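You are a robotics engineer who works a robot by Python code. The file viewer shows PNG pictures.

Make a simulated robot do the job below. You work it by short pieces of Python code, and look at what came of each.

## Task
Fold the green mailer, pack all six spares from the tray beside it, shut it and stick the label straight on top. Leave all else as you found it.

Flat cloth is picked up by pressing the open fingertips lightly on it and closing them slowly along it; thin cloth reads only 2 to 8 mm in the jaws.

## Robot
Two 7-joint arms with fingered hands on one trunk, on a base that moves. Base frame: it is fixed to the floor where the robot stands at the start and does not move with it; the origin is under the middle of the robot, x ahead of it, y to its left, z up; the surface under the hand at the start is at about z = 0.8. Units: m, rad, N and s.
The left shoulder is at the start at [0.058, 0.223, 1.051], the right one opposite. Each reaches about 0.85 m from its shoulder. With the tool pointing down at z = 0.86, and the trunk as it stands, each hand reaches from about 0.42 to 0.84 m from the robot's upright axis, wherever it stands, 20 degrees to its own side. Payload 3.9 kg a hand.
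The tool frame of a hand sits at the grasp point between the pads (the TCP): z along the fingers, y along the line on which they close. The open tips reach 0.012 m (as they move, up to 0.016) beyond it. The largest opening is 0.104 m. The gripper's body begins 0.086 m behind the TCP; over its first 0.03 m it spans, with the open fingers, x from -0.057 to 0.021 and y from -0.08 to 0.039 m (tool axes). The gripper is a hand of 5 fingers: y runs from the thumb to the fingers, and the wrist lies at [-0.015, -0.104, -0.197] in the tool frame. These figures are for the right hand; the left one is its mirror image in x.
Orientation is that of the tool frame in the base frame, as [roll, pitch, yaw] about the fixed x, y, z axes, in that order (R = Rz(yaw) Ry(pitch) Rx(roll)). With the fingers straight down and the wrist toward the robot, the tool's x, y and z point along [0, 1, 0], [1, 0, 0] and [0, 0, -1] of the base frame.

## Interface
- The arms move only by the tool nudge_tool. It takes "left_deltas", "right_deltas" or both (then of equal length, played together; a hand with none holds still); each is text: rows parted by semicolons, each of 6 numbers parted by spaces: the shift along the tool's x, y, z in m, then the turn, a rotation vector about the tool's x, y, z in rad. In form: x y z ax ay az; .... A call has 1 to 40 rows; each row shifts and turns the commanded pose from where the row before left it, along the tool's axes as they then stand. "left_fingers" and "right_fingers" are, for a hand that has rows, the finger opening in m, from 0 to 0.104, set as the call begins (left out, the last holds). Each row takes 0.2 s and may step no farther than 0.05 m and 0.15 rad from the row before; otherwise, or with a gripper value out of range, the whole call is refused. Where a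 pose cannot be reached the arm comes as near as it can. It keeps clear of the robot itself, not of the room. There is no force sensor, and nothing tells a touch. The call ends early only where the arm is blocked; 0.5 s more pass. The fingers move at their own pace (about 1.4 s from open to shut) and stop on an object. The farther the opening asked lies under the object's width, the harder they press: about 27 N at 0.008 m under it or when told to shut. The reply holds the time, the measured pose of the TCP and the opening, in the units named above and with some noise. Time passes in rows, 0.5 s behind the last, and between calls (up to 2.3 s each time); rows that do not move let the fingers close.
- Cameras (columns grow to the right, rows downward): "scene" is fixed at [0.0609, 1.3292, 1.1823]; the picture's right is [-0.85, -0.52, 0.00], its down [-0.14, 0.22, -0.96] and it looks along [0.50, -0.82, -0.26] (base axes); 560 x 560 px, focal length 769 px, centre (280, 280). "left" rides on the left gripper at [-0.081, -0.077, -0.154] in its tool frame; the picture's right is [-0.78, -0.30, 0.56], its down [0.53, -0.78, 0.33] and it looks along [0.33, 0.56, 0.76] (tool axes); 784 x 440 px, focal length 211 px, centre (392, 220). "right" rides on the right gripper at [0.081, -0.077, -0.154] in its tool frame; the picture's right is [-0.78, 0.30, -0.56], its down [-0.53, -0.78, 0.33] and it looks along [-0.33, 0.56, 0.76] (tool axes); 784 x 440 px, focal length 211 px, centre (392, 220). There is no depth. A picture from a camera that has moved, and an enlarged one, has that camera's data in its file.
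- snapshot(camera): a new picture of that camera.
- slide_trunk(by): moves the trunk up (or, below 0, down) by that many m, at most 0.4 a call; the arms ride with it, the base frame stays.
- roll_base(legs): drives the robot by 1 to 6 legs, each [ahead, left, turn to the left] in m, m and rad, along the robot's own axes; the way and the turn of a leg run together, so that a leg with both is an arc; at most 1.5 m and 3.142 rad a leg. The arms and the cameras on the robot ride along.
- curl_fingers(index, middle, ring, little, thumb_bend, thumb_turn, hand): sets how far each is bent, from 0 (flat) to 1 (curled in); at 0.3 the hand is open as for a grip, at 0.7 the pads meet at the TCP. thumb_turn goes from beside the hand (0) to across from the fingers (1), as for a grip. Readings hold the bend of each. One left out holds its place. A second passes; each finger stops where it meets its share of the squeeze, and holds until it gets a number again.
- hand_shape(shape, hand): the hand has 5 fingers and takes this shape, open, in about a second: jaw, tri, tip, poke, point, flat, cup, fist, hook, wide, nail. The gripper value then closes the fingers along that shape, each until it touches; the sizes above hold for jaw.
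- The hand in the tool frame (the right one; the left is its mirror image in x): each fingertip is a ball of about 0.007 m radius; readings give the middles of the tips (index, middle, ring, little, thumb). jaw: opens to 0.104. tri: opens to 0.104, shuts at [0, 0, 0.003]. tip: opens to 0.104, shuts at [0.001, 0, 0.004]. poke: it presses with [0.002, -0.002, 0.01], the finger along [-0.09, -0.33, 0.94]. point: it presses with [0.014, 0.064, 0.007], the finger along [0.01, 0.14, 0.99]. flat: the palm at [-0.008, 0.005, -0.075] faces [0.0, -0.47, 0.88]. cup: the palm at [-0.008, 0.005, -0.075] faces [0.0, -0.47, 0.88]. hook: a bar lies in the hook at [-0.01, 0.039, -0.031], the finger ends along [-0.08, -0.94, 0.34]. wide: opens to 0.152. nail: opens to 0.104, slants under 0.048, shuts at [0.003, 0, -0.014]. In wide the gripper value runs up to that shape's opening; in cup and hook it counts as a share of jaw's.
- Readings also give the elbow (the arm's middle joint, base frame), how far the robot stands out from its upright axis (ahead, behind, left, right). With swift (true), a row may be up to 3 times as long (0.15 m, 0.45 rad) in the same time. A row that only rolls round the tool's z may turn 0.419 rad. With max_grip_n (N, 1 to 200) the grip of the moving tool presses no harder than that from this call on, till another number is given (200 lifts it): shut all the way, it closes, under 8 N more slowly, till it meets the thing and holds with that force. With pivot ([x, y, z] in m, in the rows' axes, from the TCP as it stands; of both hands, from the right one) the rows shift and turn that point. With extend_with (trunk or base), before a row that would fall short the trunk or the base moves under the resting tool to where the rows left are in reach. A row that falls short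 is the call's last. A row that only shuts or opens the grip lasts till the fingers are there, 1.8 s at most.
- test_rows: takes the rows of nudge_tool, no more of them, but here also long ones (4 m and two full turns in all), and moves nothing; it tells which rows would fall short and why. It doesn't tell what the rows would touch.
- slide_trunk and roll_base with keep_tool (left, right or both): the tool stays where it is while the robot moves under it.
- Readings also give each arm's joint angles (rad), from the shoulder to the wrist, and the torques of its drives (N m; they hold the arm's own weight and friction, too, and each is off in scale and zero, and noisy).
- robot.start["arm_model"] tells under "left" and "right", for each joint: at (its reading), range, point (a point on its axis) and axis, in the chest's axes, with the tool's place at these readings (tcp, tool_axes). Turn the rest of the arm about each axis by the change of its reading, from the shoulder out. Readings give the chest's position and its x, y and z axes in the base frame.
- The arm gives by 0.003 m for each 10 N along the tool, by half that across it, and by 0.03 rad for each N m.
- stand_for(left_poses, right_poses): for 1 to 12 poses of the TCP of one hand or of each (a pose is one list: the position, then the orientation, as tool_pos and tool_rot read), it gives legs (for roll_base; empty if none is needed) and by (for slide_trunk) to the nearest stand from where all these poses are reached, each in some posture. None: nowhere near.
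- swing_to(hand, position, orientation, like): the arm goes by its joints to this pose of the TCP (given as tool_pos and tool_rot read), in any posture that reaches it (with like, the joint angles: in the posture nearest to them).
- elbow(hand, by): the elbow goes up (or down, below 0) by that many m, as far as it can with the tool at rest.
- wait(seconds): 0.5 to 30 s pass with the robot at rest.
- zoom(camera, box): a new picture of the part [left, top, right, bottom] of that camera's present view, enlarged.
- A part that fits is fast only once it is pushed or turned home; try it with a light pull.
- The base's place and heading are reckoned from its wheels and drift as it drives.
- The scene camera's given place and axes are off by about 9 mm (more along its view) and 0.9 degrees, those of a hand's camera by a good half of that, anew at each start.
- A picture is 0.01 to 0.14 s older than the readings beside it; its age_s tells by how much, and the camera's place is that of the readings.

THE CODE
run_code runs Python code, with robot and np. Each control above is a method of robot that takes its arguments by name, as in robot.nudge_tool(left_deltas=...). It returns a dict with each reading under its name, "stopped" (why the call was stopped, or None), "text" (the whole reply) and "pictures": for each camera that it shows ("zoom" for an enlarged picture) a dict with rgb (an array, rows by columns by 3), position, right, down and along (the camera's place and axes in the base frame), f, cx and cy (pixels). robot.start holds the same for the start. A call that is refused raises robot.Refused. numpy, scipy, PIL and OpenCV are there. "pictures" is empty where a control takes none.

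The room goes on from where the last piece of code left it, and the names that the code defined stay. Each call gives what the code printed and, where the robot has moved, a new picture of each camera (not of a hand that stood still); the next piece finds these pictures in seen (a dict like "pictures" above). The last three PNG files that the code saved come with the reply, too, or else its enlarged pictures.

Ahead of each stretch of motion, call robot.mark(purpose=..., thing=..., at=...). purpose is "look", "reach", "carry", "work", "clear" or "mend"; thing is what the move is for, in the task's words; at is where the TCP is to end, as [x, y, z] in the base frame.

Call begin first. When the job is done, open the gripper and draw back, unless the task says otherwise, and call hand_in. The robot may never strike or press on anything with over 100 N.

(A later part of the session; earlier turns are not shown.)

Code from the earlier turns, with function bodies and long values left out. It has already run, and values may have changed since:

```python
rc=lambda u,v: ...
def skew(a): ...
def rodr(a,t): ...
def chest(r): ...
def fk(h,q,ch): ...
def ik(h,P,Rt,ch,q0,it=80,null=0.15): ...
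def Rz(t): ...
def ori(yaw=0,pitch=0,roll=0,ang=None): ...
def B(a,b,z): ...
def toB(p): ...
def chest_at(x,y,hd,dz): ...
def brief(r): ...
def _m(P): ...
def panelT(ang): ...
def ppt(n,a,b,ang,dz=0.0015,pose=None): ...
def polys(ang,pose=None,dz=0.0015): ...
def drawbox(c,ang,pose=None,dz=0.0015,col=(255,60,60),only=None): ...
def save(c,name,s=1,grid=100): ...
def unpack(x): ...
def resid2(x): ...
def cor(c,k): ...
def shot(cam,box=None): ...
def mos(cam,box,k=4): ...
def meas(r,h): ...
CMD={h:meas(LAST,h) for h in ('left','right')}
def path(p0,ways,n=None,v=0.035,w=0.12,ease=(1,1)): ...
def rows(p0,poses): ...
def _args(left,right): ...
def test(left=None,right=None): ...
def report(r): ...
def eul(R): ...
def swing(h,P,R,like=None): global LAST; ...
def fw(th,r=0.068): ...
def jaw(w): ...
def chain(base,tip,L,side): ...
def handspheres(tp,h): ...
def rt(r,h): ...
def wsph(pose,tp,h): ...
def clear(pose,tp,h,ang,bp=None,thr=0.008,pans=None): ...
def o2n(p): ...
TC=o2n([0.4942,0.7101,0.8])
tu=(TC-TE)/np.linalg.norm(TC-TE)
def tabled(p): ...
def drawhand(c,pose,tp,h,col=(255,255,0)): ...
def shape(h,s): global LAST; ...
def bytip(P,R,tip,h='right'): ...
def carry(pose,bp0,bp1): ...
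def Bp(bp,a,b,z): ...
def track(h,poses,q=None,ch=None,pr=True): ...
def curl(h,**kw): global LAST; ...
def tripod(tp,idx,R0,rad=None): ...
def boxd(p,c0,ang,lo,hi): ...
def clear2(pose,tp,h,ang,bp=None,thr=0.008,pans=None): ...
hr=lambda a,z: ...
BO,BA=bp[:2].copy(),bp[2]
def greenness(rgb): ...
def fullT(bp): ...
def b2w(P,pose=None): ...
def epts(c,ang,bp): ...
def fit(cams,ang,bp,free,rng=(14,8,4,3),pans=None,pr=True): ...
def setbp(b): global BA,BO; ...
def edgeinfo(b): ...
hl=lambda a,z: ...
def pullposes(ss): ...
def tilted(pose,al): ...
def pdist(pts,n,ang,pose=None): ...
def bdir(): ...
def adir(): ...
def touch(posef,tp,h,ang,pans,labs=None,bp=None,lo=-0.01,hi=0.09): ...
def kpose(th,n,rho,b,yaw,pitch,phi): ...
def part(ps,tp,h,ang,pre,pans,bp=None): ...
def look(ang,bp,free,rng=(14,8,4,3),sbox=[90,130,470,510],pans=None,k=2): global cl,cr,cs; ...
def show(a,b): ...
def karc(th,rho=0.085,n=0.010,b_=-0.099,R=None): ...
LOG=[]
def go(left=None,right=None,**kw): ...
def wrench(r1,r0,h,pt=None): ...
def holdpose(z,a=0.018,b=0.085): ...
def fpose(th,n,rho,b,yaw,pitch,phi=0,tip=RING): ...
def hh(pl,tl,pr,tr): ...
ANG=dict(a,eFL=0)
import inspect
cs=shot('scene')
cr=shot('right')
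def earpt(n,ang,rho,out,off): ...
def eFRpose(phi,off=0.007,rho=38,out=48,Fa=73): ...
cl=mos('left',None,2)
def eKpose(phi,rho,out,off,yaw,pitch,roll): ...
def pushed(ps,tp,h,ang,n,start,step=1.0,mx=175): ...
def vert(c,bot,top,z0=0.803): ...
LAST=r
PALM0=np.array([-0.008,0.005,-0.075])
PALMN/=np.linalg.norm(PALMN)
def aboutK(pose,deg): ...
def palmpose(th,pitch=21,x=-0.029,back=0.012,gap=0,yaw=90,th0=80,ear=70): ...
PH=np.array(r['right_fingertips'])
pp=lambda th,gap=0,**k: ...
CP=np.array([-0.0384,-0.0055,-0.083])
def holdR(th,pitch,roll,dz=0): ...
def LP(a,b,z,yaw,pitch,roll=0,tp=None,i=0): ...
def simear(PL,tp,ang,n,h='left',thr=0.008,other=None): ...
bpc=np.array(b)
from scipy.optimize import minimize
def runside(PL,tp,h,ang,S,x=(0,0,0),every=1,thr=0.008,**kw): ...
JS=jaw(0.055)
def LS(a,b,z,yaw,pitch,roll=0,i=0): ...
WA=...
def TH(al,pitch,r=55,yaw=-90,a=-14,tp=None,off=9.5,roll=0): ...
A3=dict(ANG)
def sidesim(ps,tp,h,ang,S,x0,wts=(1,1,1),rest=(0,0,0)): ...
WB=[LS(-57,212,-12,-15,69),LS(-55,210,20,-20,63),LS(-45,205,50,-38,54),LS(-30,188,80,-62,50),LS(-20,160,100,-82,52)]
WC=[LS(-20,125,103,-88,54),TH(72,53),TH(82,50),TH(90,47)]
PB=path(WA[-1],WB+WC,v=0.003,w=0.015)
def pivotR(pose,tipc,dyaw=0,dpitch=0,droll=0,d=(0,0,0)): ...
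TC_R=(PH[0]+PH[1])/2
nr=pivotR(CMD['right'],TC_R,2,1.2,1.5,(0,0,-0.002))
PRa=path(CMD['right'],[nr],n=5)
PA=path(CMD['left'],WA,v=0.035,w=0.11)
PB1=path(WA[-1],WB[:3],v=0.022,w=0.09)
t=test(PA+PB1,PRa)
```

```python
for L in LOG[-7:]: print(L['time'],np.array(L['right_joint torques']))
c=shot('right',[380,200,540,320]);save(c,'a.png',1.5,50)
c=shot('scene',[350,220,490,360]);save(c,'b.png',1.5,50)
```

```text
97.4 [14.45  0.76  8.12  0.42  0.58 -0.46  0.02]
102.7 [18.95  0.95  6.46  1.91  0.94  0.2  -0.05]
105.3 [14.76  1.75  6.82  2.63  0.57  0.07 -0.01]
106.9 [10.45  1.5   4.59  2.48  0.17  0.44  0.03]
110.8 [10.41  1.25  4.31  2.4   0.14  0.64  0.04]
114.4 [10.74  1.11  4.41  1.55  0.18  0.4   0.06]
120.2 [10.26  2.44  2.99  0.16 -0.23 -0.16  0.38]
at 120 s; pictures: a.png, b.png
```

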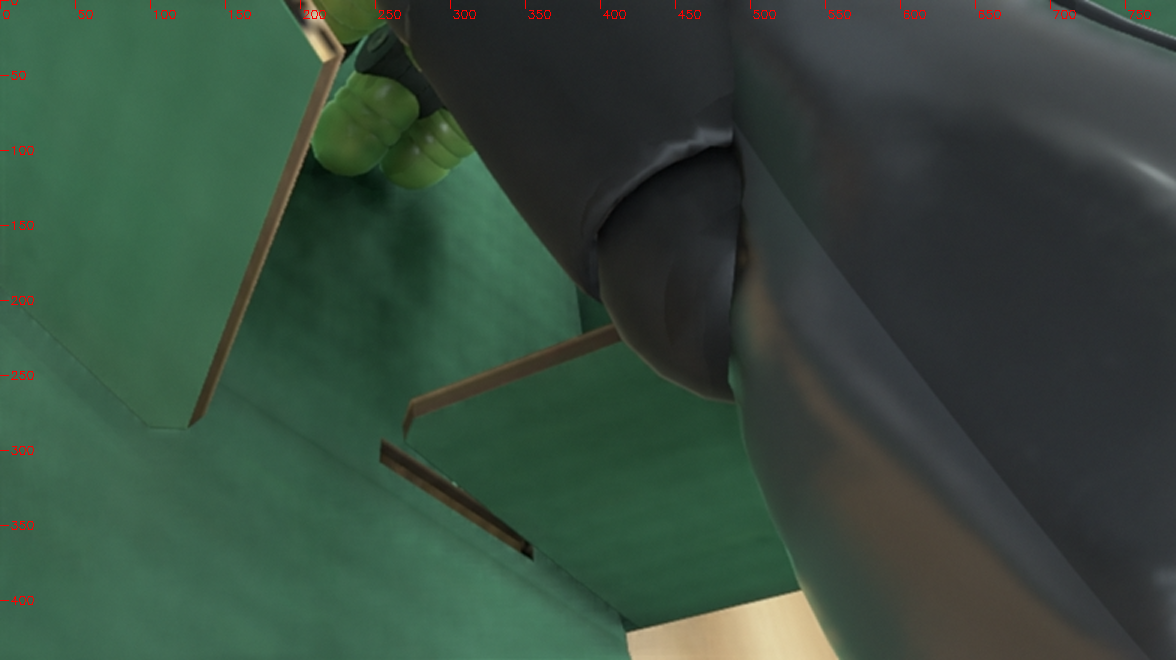

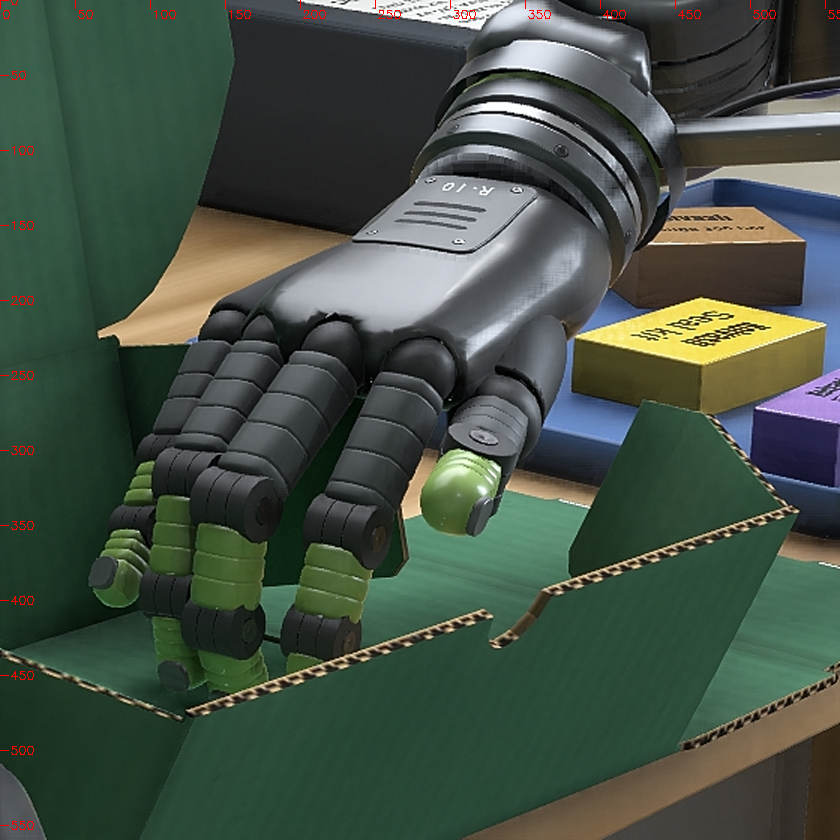

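```python
def fullT(bp):
    R=Rz(bp[2]);t=np.array([bp[0],bp[1],0.8])
    if len(bp)>4 and bp[4]!=0:
        Q=rodr(R[:,0],np.radians(bp[4]));c=t+R@np.array([0,-0.12 if bp[4]>0 else 0.12,0]);R=Q@R;t=Q@(t-c)+c
    if len(bp)>3:
        Q=rodr(tu,-np.radians(bp[3]));R=Q@R;t=Q@(t-TC)+TC
    return R,t
src=inspect.getsource(fit).replace("'tilt':3}","'tilt':3,'roll':4}");exec(src)
a=dict(ANG);a.update(SL=31,RL=8,IL=8,K=74,SR=-2)
b=np.r_[0.4944,0.4017,-0.194,0,2.5]
a,b=fit([cl,cr,cs],a,b,['K','L','F','SL','IL','SR','x','y','th','roll','tilt'],rng=(10,6,4,3));show(a,b);edgeinfo(b)
P,R=meas(LAST,'right')
for nm,pt in (('hinge',(145.2,-115.5)),('corner',(142.3,-162)),('mid',(135.6,-175)),('tip',(129,-187.5))):
    t=R.T@(ppt('eKR',*pt,a,dz=0,pose=b)-P);print(nm,(t*1000).round(1),'above palm plane',round((t-PALM0)@PALMN*1000,1))
```

```text
fit {'K': 73.1, 'L': 1.3, 'F': 67.9, 'SL': 34.2, 'IL': 7.8, 'SR': -1.6, 'x': 0.4983, 'y': 0.4034, 'th': -0.2137, 'roll': 1.6321, 'tilt': 0.2527} n 1141 inl 660 med 0.74
centre depth 63.9 lateral -294.1 turn vs table -0.4
hinge [-94.2  -4.1 -78.1] above palm plane 1.6
corner [-48.7  -7.5 -87.7] above palm plane -5.4
mid [-34.6 -10.2 -85. ] above palm plane -1.7
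tip [-21.  -12.9 -82.2] above palm plane 2.0
at 120 s; pictures: a.png, b.png, c.png
```

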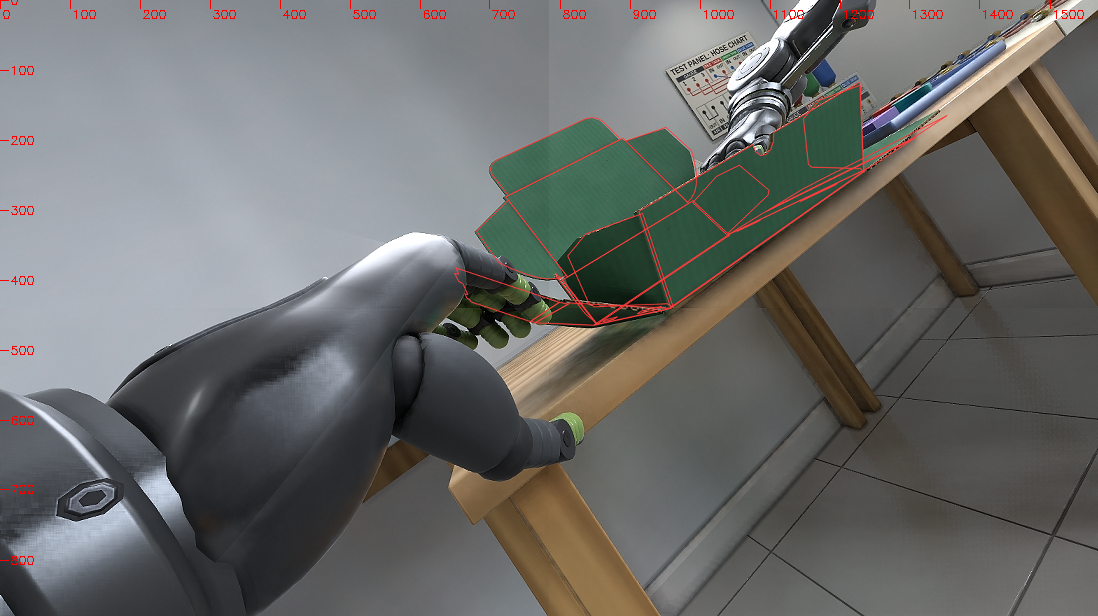

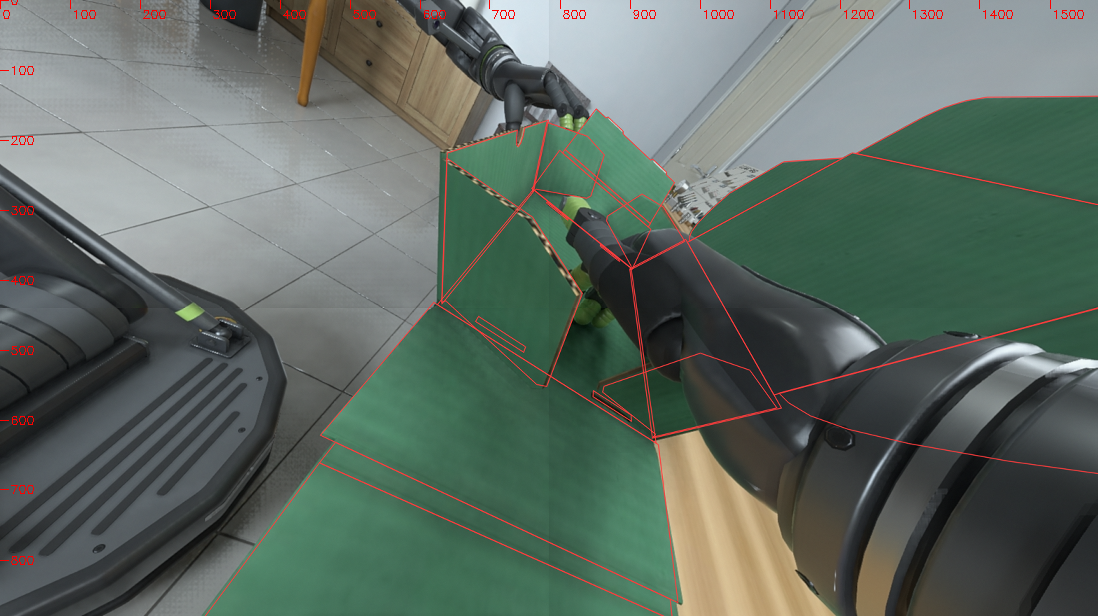

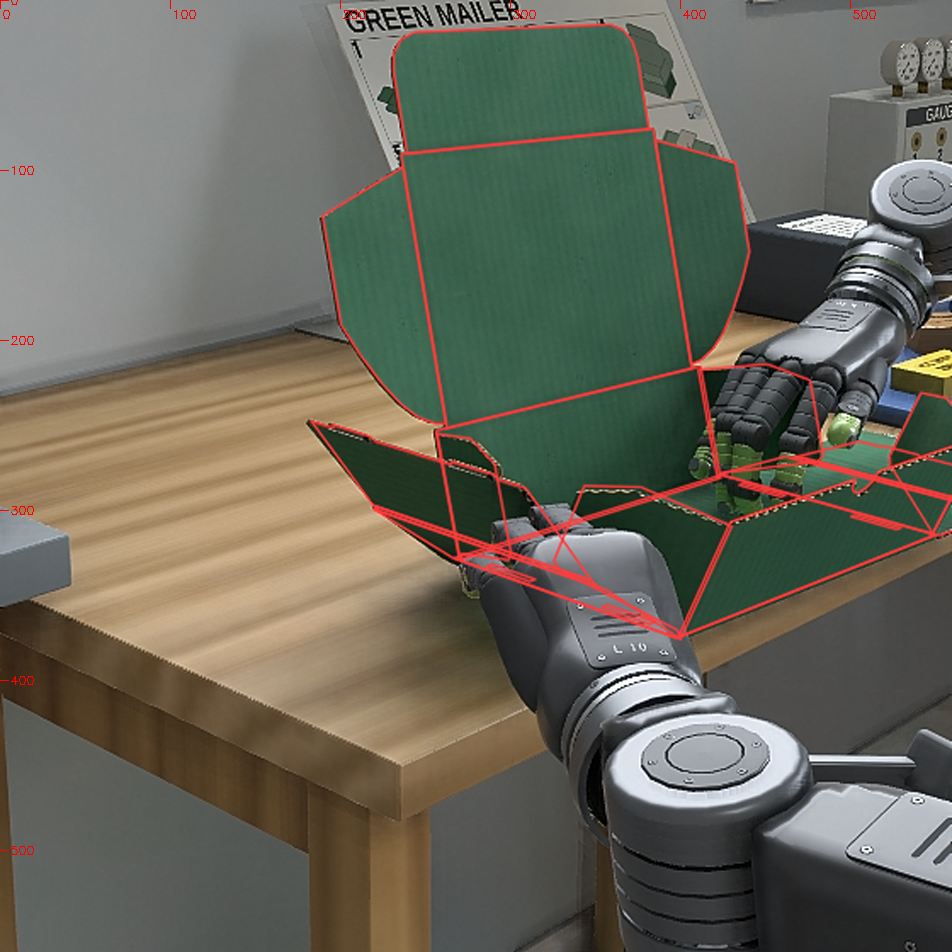

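```python
bpc=np.array(b[:3]);setbp(bpc);ANG.update(K=73,SL=34,RL=8,IL=8)
c0=CMD['right']
n1=pivotR(c0,TC_R,-4,0.5,-0.5,(0,0,0.0005));n2=pivotR(c0,TC_R,-8.5,3.0,-1.0,(0,0,0.0005))
for n in (n1,n2): print((toB(n[0]+n[1]@CP)-toB(c0[0]+c0[1]@CP))*1000,(toB(n[0]+PH@n[1].T)*1000).round(1).tolist())
PRa=path(c0,[n1,n2],n=6)
robot.mark(purpose='mend',thing='back wall of the green mailer',at=[float(x) for x in n2[0]])
r=go(None,PRa);print(r['right_joint torques'])
a=dict(ANG);a.update(K=81)
a,b=look(a,np.r_[bpc,0,0.3],['K','L','F','SL','IL','x','y','th','roll'],rng=(10,6,4,3))
```

```text
[-5.6255 -3.7371  0.2206] [[-11.9, -56.3, 5.3], [5.1, -54.7, 4.5], [23.3, -53.2, 7.5], [42.8, -53.9, 22.4], [-42.2, -59.6, 60.9]]
[-12.5374  -9.4921  -2.7559] [[-11.9, -55.6, 5.2], [5.2, -55.3, 4.6], [23.3, -55.5, 7.8], [42.6, -58.4, 22.8], [-43.0, -58.8, 60.3]]
t 121.9 stopped None
left B [-90.3 208.2  25.8] err mm [ 0.  -1.8  1.2] rot [-0.004 -0.005 -0.003] w 0.0553 q [-0.34  0.6   0.12  1.9   2.3  -0.64 -1.71] el [0.01 0.83 0.9 ]
   bend [0.49, 0.49, 0.49, 0.49, 0.49, 1.0] tipsB [[-73.7, 190.7, 51.6], [-65.2, 205.8, 50.5], [-58.0, 220.7, 54.6], [-57.6, 237.9, 62.7], [-105.5, 217.6, -3.7]]
right B [ -5.9 -94.   -1.7] err mm [2.3 0.  6.6] rot [-0.009 -0.019  0.001] w 0.0491 q [ 1.08  0.87 -1.5   1.7  -0.89  0.49  1.9 ] el [ 0.24 -0.06  1.03]
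   bend [0.44, 0.45, 0.42, 0.36, 0.33, 0.14] tipsB [[-9.6, -55.7, 12.0], [5.4, -56.2, 8.8], [23.9, -55.5, 16.3], [45.0, -58.6, 31.2], [-41.6, -59.0, 66.6]]
EXTRA ["right joints allow a turn about the tool's z of: [0.349, -4.887]"]
[5.94, 1.75, 0.77, 2.59, -0.27, 1.66, 0.03]
fit {'K': 79.3, 'L': 0.7, 'F': 65.3, 'SL': 35.0, 'IL': 14.5, 'x': 0.4985, 'y': 0.4047, 'th': -0.216, 'roll': 0.1824} n 1159 inl 674 med 0.86
centre depth 63.9 lateral -292.8 turn vs table -0.5
at 122 s; pictures: scene, right, a.png, b.png, c.png
```

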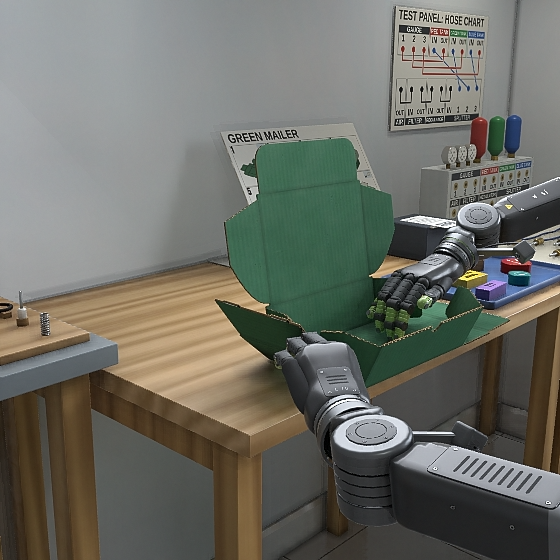

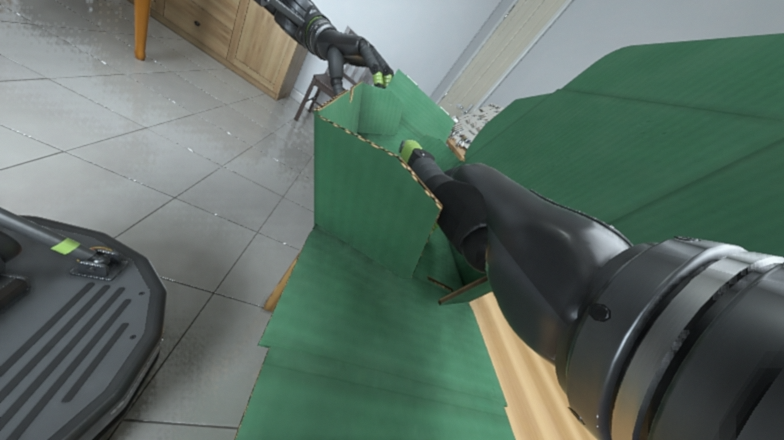

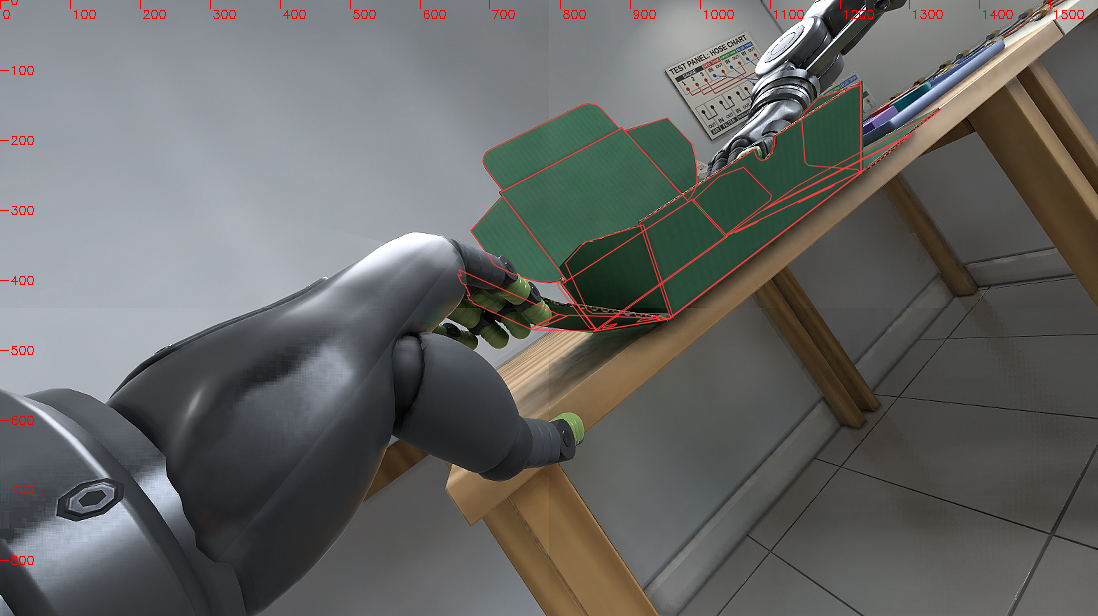

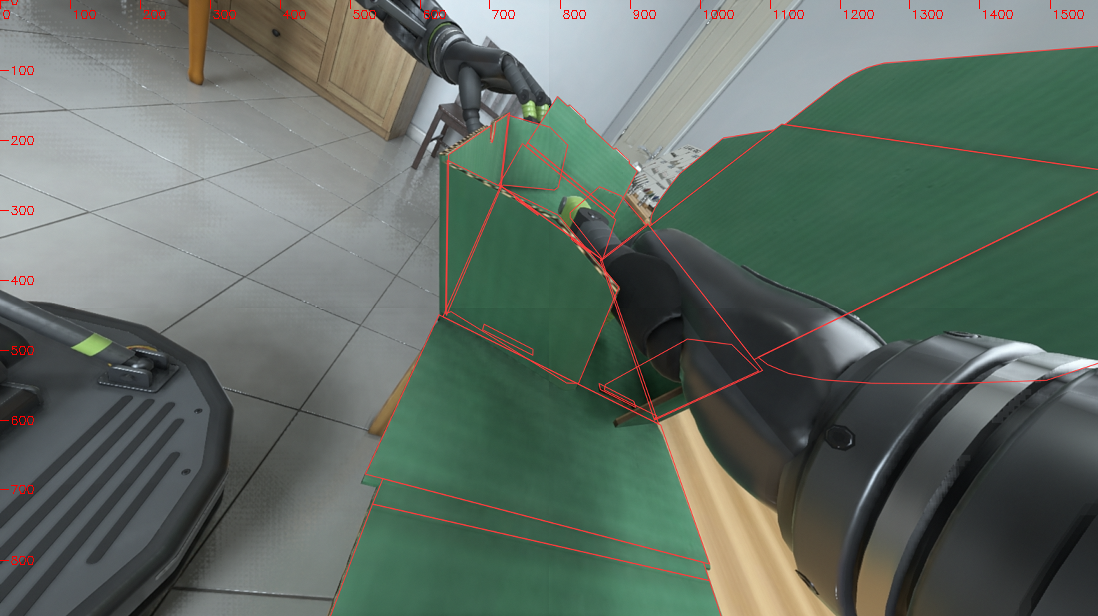

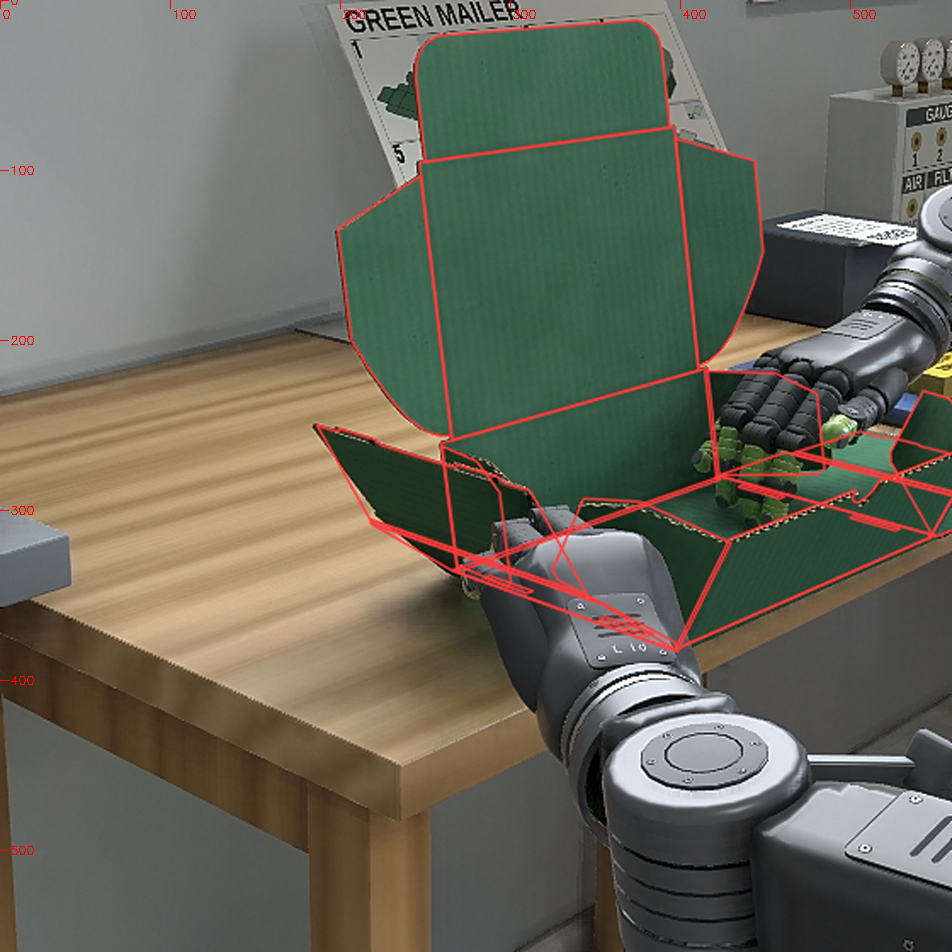

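```python
bpc=np.array(b[:3]);setbp(bpc);ANG.update(K=79.3,F=65.5,SL=35,RL=11,IL=11)
c=shot('right',[330,130,540,320]);im=c
for e,col in ((55,(255,0,0)),(65,(255,255,0))):
    a=dict(ANG);a['eKR']=e;a['eFR']=e;im=drawbox(im,a,col=col,only=['eKR','eFR'],dz=0)
save(im,'a.png',1.5,50)
c=shot('left',[360,130,520,240]);im=c
for e,col in ((66,(255,0,0)),(76,(255,255,0))):
    a=dict(ANG);a['eFL']=e;im=drawbox(im,a,col=col,only=['eFL','SL'],dz=0)
save(im,'b.png',1.5,50)
c=shot('scene',[380,250,500,370]);save(c,'c.png',1.5,50)
print(clear2(meas(LAST,'right'),PH,'right',ANG,thr=0.015))
```

```text
['base:middle3+ 1.3', 'eKR:palm+ -4.1', 'eFR:thumb1+ 8.7', 'table:middle3 4.0']
at 122 s; pictures: a.png, b.png, c.png
```

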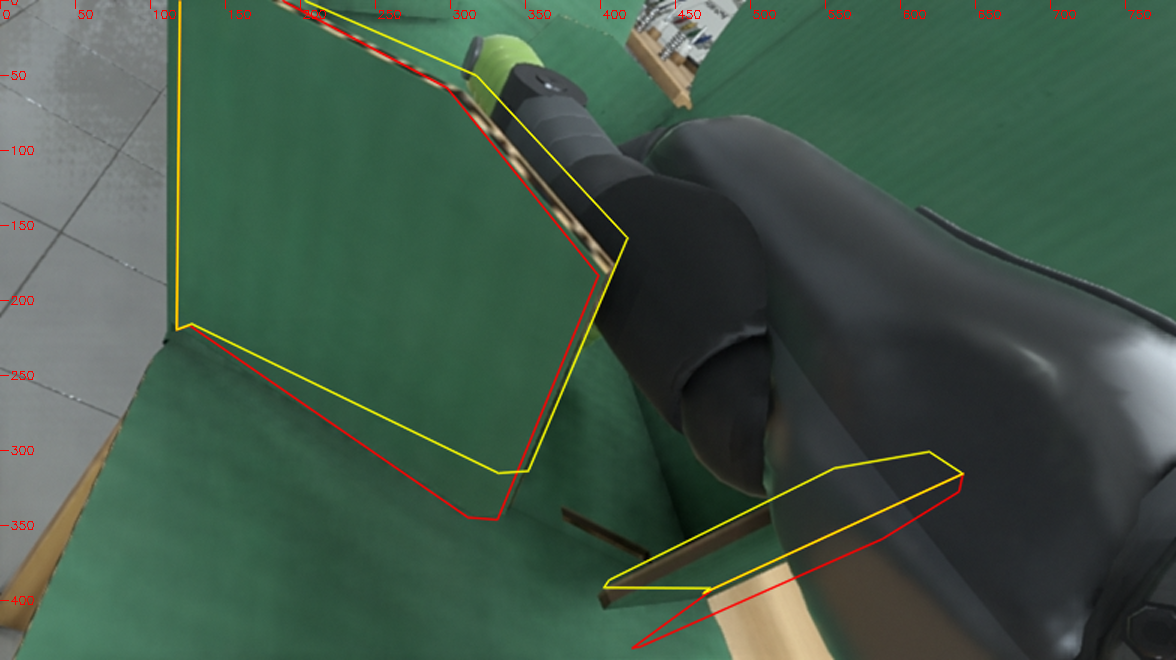

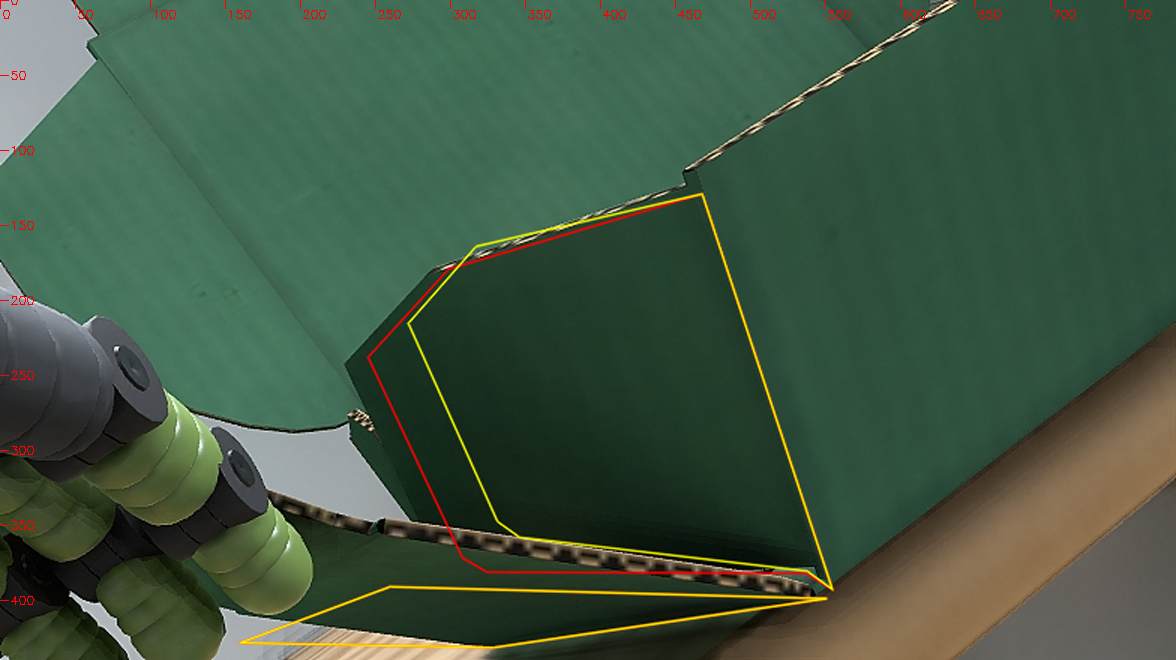

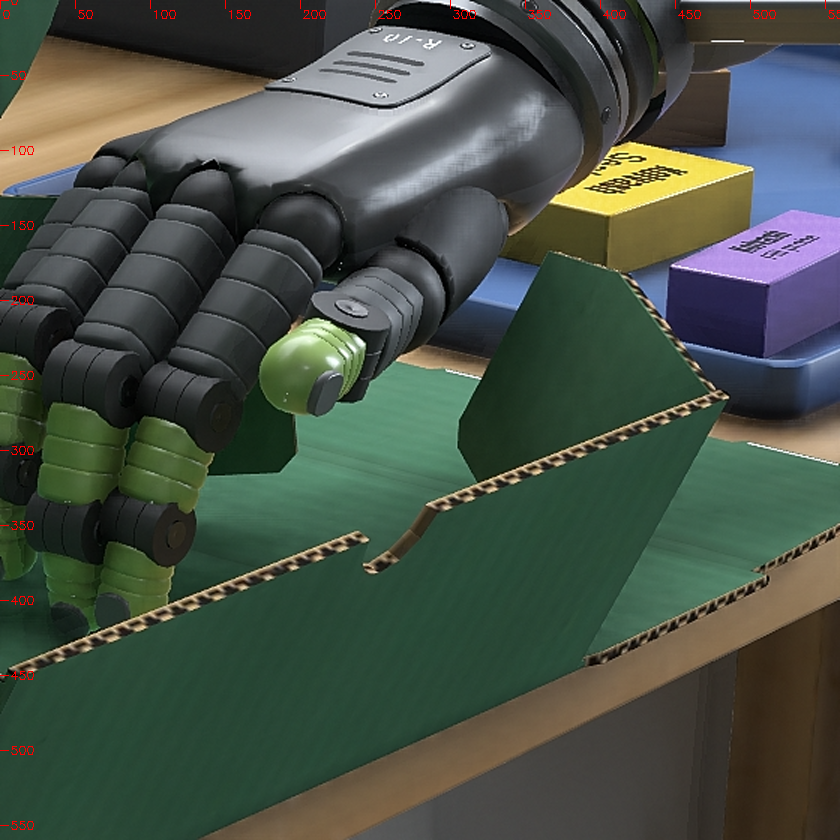

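```python
ANG.update(eKR=63,eFR=57,eFL=62)
WB2=[LS(-56,192,68,-46,52),LS(-32,184,85,-64,50),LS(-20,160,100,-82,52)]
WC=[LS(-19,128,104,-87,56),TH(72,55,a=-13,yaw=-88),TH(82,52,a=-13,yaw=-88),TH(89,48,a=-13,yaw=-88)]
PB=path(CMD['left'],WB2+WC,v=0.003,w=0.015)
x=runside(PB,JS,'left',ANG,'L',x=(42,8,8),every=6)
PB=path(CMD['left'],WB2+WC,v=0.016,w=0.08);print(len(PB))
t=test(PB,None)
```

```text
[-74. 191.  51.] [-106.  219.   -5.] [39. 10.  7.] {'index2': 'IL a-80 r99 n-6 c-0.0', 'index3': 'IL a-78 r94 n-8 c-0.0'} []
[-67. 192.  58.] [-97. 222.   3.] [41. 13. 11.] {'index2': 'IL a-73 r103 n-10 c0.0'} []
[-60. 192.  64.] [-88. 225.  10.] [41. 15. 13.] {'index2': 'IL a-65 r109 n-10 c0.0'} []
[-53. 192.  70.] [-78. 228.  17.] [41. 17. 14.] {'index2': 'IL a-58 r114 n-10 c0.0'} []
[-46. 191.  75.] [-68. 229.  22.] [41. 18. 16.] {'index3': 'IL a-46 r102 n-10 c0.0', 'index2': 'IL a-50 r118 n-10 c0.0'} []
[-39. 188.  80.] [-57. 229.  27.] [45. 16. 13.] {'index3': 'IL a-39 r104 n-10 c-0.0', 'index2': 'IL a-42 r119 n-10 c-0.0'} []
[-33. 185.  84.] [-48. 227.  32.] [47. 17. 14.] {'index3': 'IL a-33 r105 n-10 c0.0'} []
[-28. 180.  89.] [-40. 224.  37.] [49. 19. 15.] {'index3': 'IL a-28 r107 n-10 c0.0'} []
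[-24. 175.  94.] [-31. 219.  41.] [51. 21. 17.] {'index3': 'IL a-24 r109 n-10 c0.0'} []
[-21. 167.  98.] [-24. 211.  45.] [55. 23. 19.] {'index3': 'IL a-21 r109 n-10 c0.0'} []
[-20. 156. 101.] [-19. 199.  47.] [59. 25. 21.] {'index3': 'IL a-20 r108 n-10 c0.0'} []
[-19. 139. 103.] [-17. 180.  47.] [64. 32. 28.] {'index3': 'IL a-19 r109 n-10 c0.0'} []
[-18. 121. 105.] [-15. 161.  48.] [56. 45. 42.] {'thumb3': 'SL a-15 r63 n-10 c0.0', 'index3': 'IL a-18 r129 n-10 c0.0', 'middle3': 'IL a-1 r129 n-10 c0.0'} []
[-17. 103. 107.] [-13. 144.  51.] [73. 40. 36.] {'thumb3': 'SL a-13 r55 n-10 c-0.0', 'middle3': 'IL a-0 r123 n-10 c0.0', 'index3': 'IL a-17 r123 n-10 c0.1'} ['eFL:thumb3+ 6.1']
[-17.  86. 108.] [-13. 131.  56.] [87. 34. 30.] {'middle3': 'IL a0 r122 n-10 c-0.0', 'thumb3': 'SL a-13 r55 n-10 c0.0', 'index3': 'IL a-17 r122 n-10 c0.2'} []
[-17.  82. 107.] [-13. 129.  56.] [89. 33. 30.] {'thumb3': 'SL a-13 r55 n-10 c0.0', 'middle3': 'IL a0 r122 n-10 c0.0', 'index3': 'IL a-17 r122 n-10 c0.2'} []
18
every row is in reach
left fingertips at the last pose, as now bent (base frame): [[0.499, 0.486, 0.91], [0.516, 0.483, 0.91], [0.533, 0.483, 0.913], [0.548, 0.488, 0.922], [0.513, 0.532, 0.858]]
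at 122 s; pictures: scene
```

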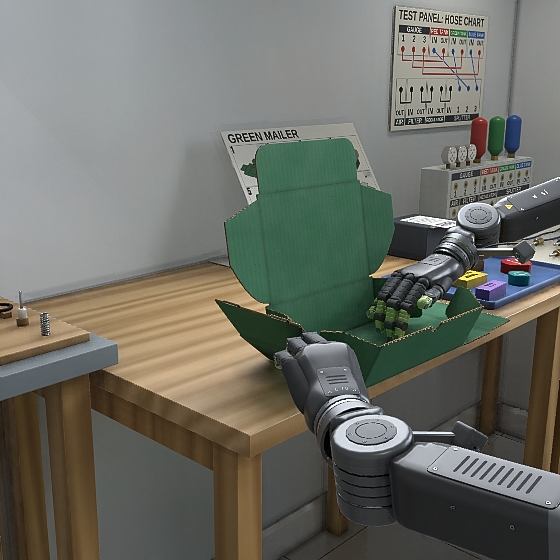

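```python
robot.mark(purpose='work',thing='left side wall of the green mailer',at=[float(x) for x in PB[-1][0]])
r=go(PB,None)
a=dict(ANG);a.update(SL=88,RL=33,IL=30,eFL=90,eKL=90,F=66)
a,b=look(a,np.r_[bpc,0,0.1],['K','L','F','SL','IL','x','y','th','roll'],rng=(10,6,4,3))
```

```text
t 126.2 stopped None
left B [-11.4 106.7  86.8] err mm [ 0.6 -0.4  2.9] rot [-0.004  0.002  0.002] w 0.0551 q [ 0.67  0.58 -0.48  1.29  2.21 -1.48 -1.47] el [0.27 0.8  0.93]
   bend [0.48, 0.5, 0.49, 0.49, 0.49, 1.0] tipsB [[-16.6, 79.1, 110.4], [0.5, 83.8, 110.0], [17.2, 84.4, 113.5], [31.5, 93.0, 122.6], [-12.2, 127.6, 59.3]]
right B [ -9.9 -94.4  -2.7] err mm [-1.9  1.   5.6] rot [ 0.    -0.019 -0.007] w 0.0492 q [ 1.09  0.87 -1.52  1.72 -0.9   0.49  1.91] el [ 0.24 -0.06  1.03]
   bend [0.44, 0.46, 0.42, 0.36, 0.33, 0.14] tipsB [[-13.9, -55.9, 10.7], [7.6, -57.8, 10.4], [20.6, -56.5, 14.5], [40.6, -58.2, 30.0], [-46.1, -59.1, 65.2]]
EXTRA ["left joints allow a turn about the tool's z of: [1.745, -1.222]"]
fit {'K': 80.7, 'L': 0.8, 'F': 63.6, 'SL': 84.1, 'IL': -79.4, 'x': 0.5092, 'y': 0.4025, 'th': -0.2896, 'roll': 0.0255} n 780 inl 440 med 0.82
centre depth 74.8 lateral -292.8 turn vs table -4.7
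at 126 s; pictures: scene, right, left, a.png, b.png, c.png
```

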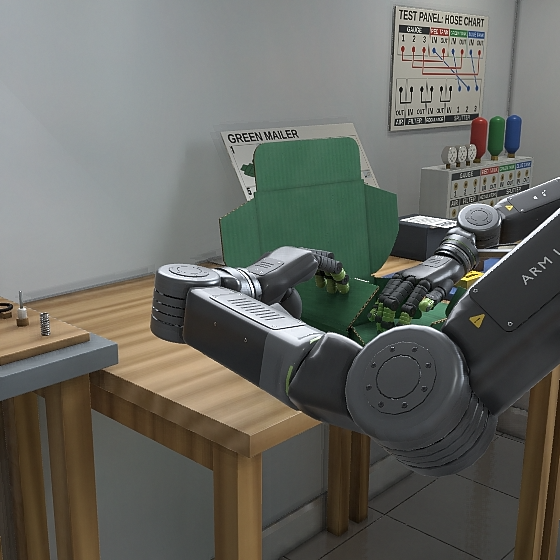

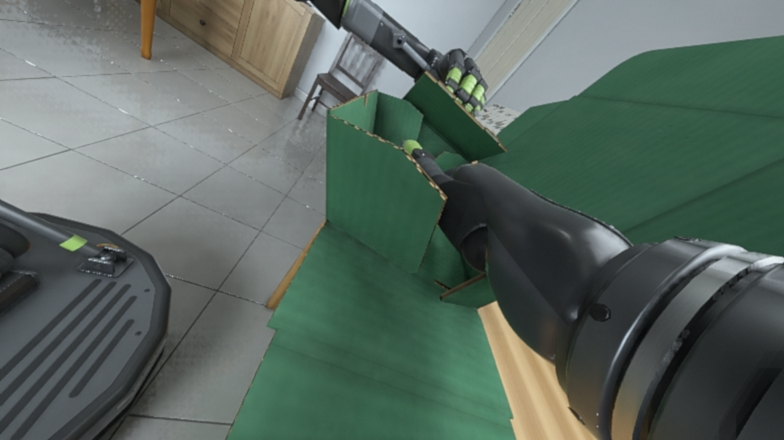

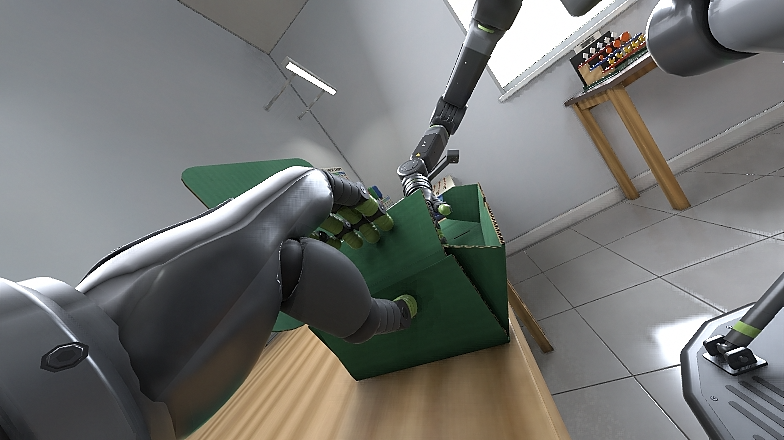

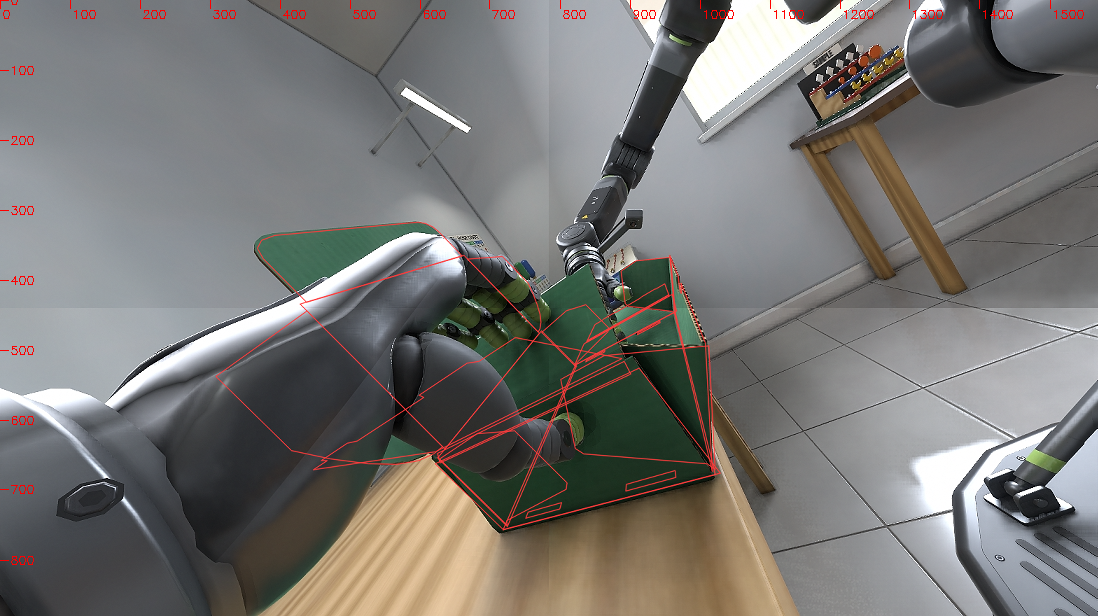

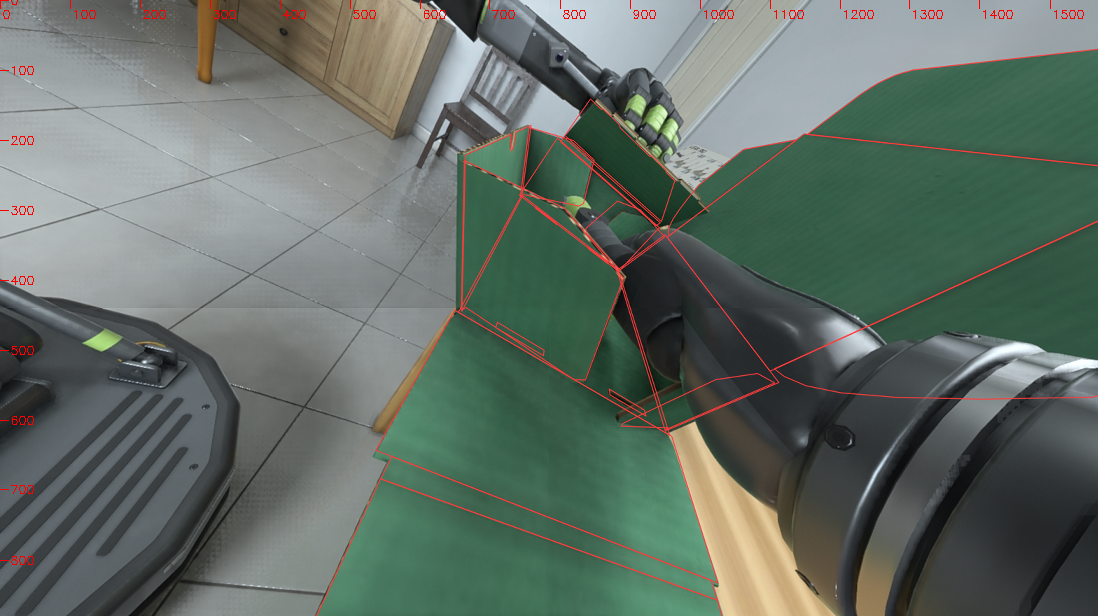

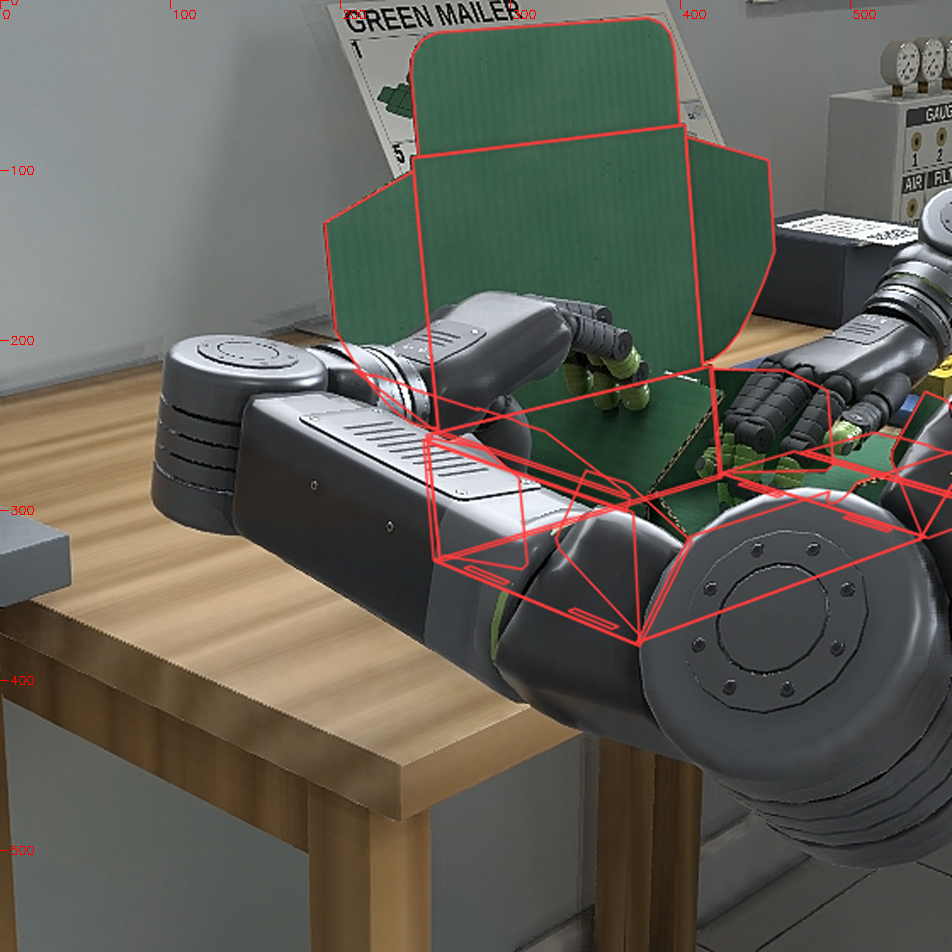

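```python
bpc=np.array(b[:3]);setbp(bpc)
a=dict(ANG);a.update(K=80.7,F=63.6,SL=87,RL=30,IL=28,eFL=92,eKL=90)
a,b=fit([cl,cr,cs],a,bpc,['K','L','F','SL','IL','x','y','th'],rng=(4,3,2));show(a,b)
bpc=np.array(b[:3]);setbp(bpc);ANG.update(a);report(LAST)
c=shot('left',[370,170,540,380]);save(drawbox(c,a,only=['eFL','F','SL','IL']),'a.png',1.5,50)
c=shot('right',[340,60,530,190]);save(drawbox(c,a,only=['eFL','eKL','SL','IL']),'b.png',1.5,50)
save(c,'c.png',1.5,50)
```

```text
fit {'K': 81.0, 'L': 0.5, 'F': 63.4, 'SL': 88.1, 'IL': 27.9, 'x': 0.5094, 'y': 0.4026, 'th': -0.2904} n 768 inl 480 med 0.71
t 126.2 stopped None
left B [-30.3 104.5  86.8] err mm [ 0.6 -0.4  2.9] rot [-0.004  0.002  0.002] w 0.0551 q [ 0.67  0.58 -0.48  1.29  2.21 -1.48 -1.47] el [0.27 0.8  0.93]
   bend [0.48, 0.5, 0.49, 0.49, 0.49, 1.0] tipsB [[-33.4, 76.6, 110.4], [-16.7, 82.5, 110.0], [-0.2, 84.3, 113.5], [13.5, 93.9, 122.6], [-32.7, 125.2, 59.3]]
right B [-13.9 -96.   -2.7] err mm [-2.   0.8  5.6] rot [ 0.    -0.019 -0.007] w 0.0492 q [ 1.09  0.87 -1.52  1.72 -0.9   0.49  1.91] el [ 0.24 -0.06  1.03]
   bend [0.44, 0.46, 0.42, 0.36, 0.33, 0.14] tipsB [[-20.8, -57.9, 10.7], [0.9, -58.2, 10.4], [13.8, -55.9, 14.5], [33.8, -56.1, 30.0], [-52.6, -63.4, 65.2]]
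at 126 s; pictures: a.png, b.png, c.png
```

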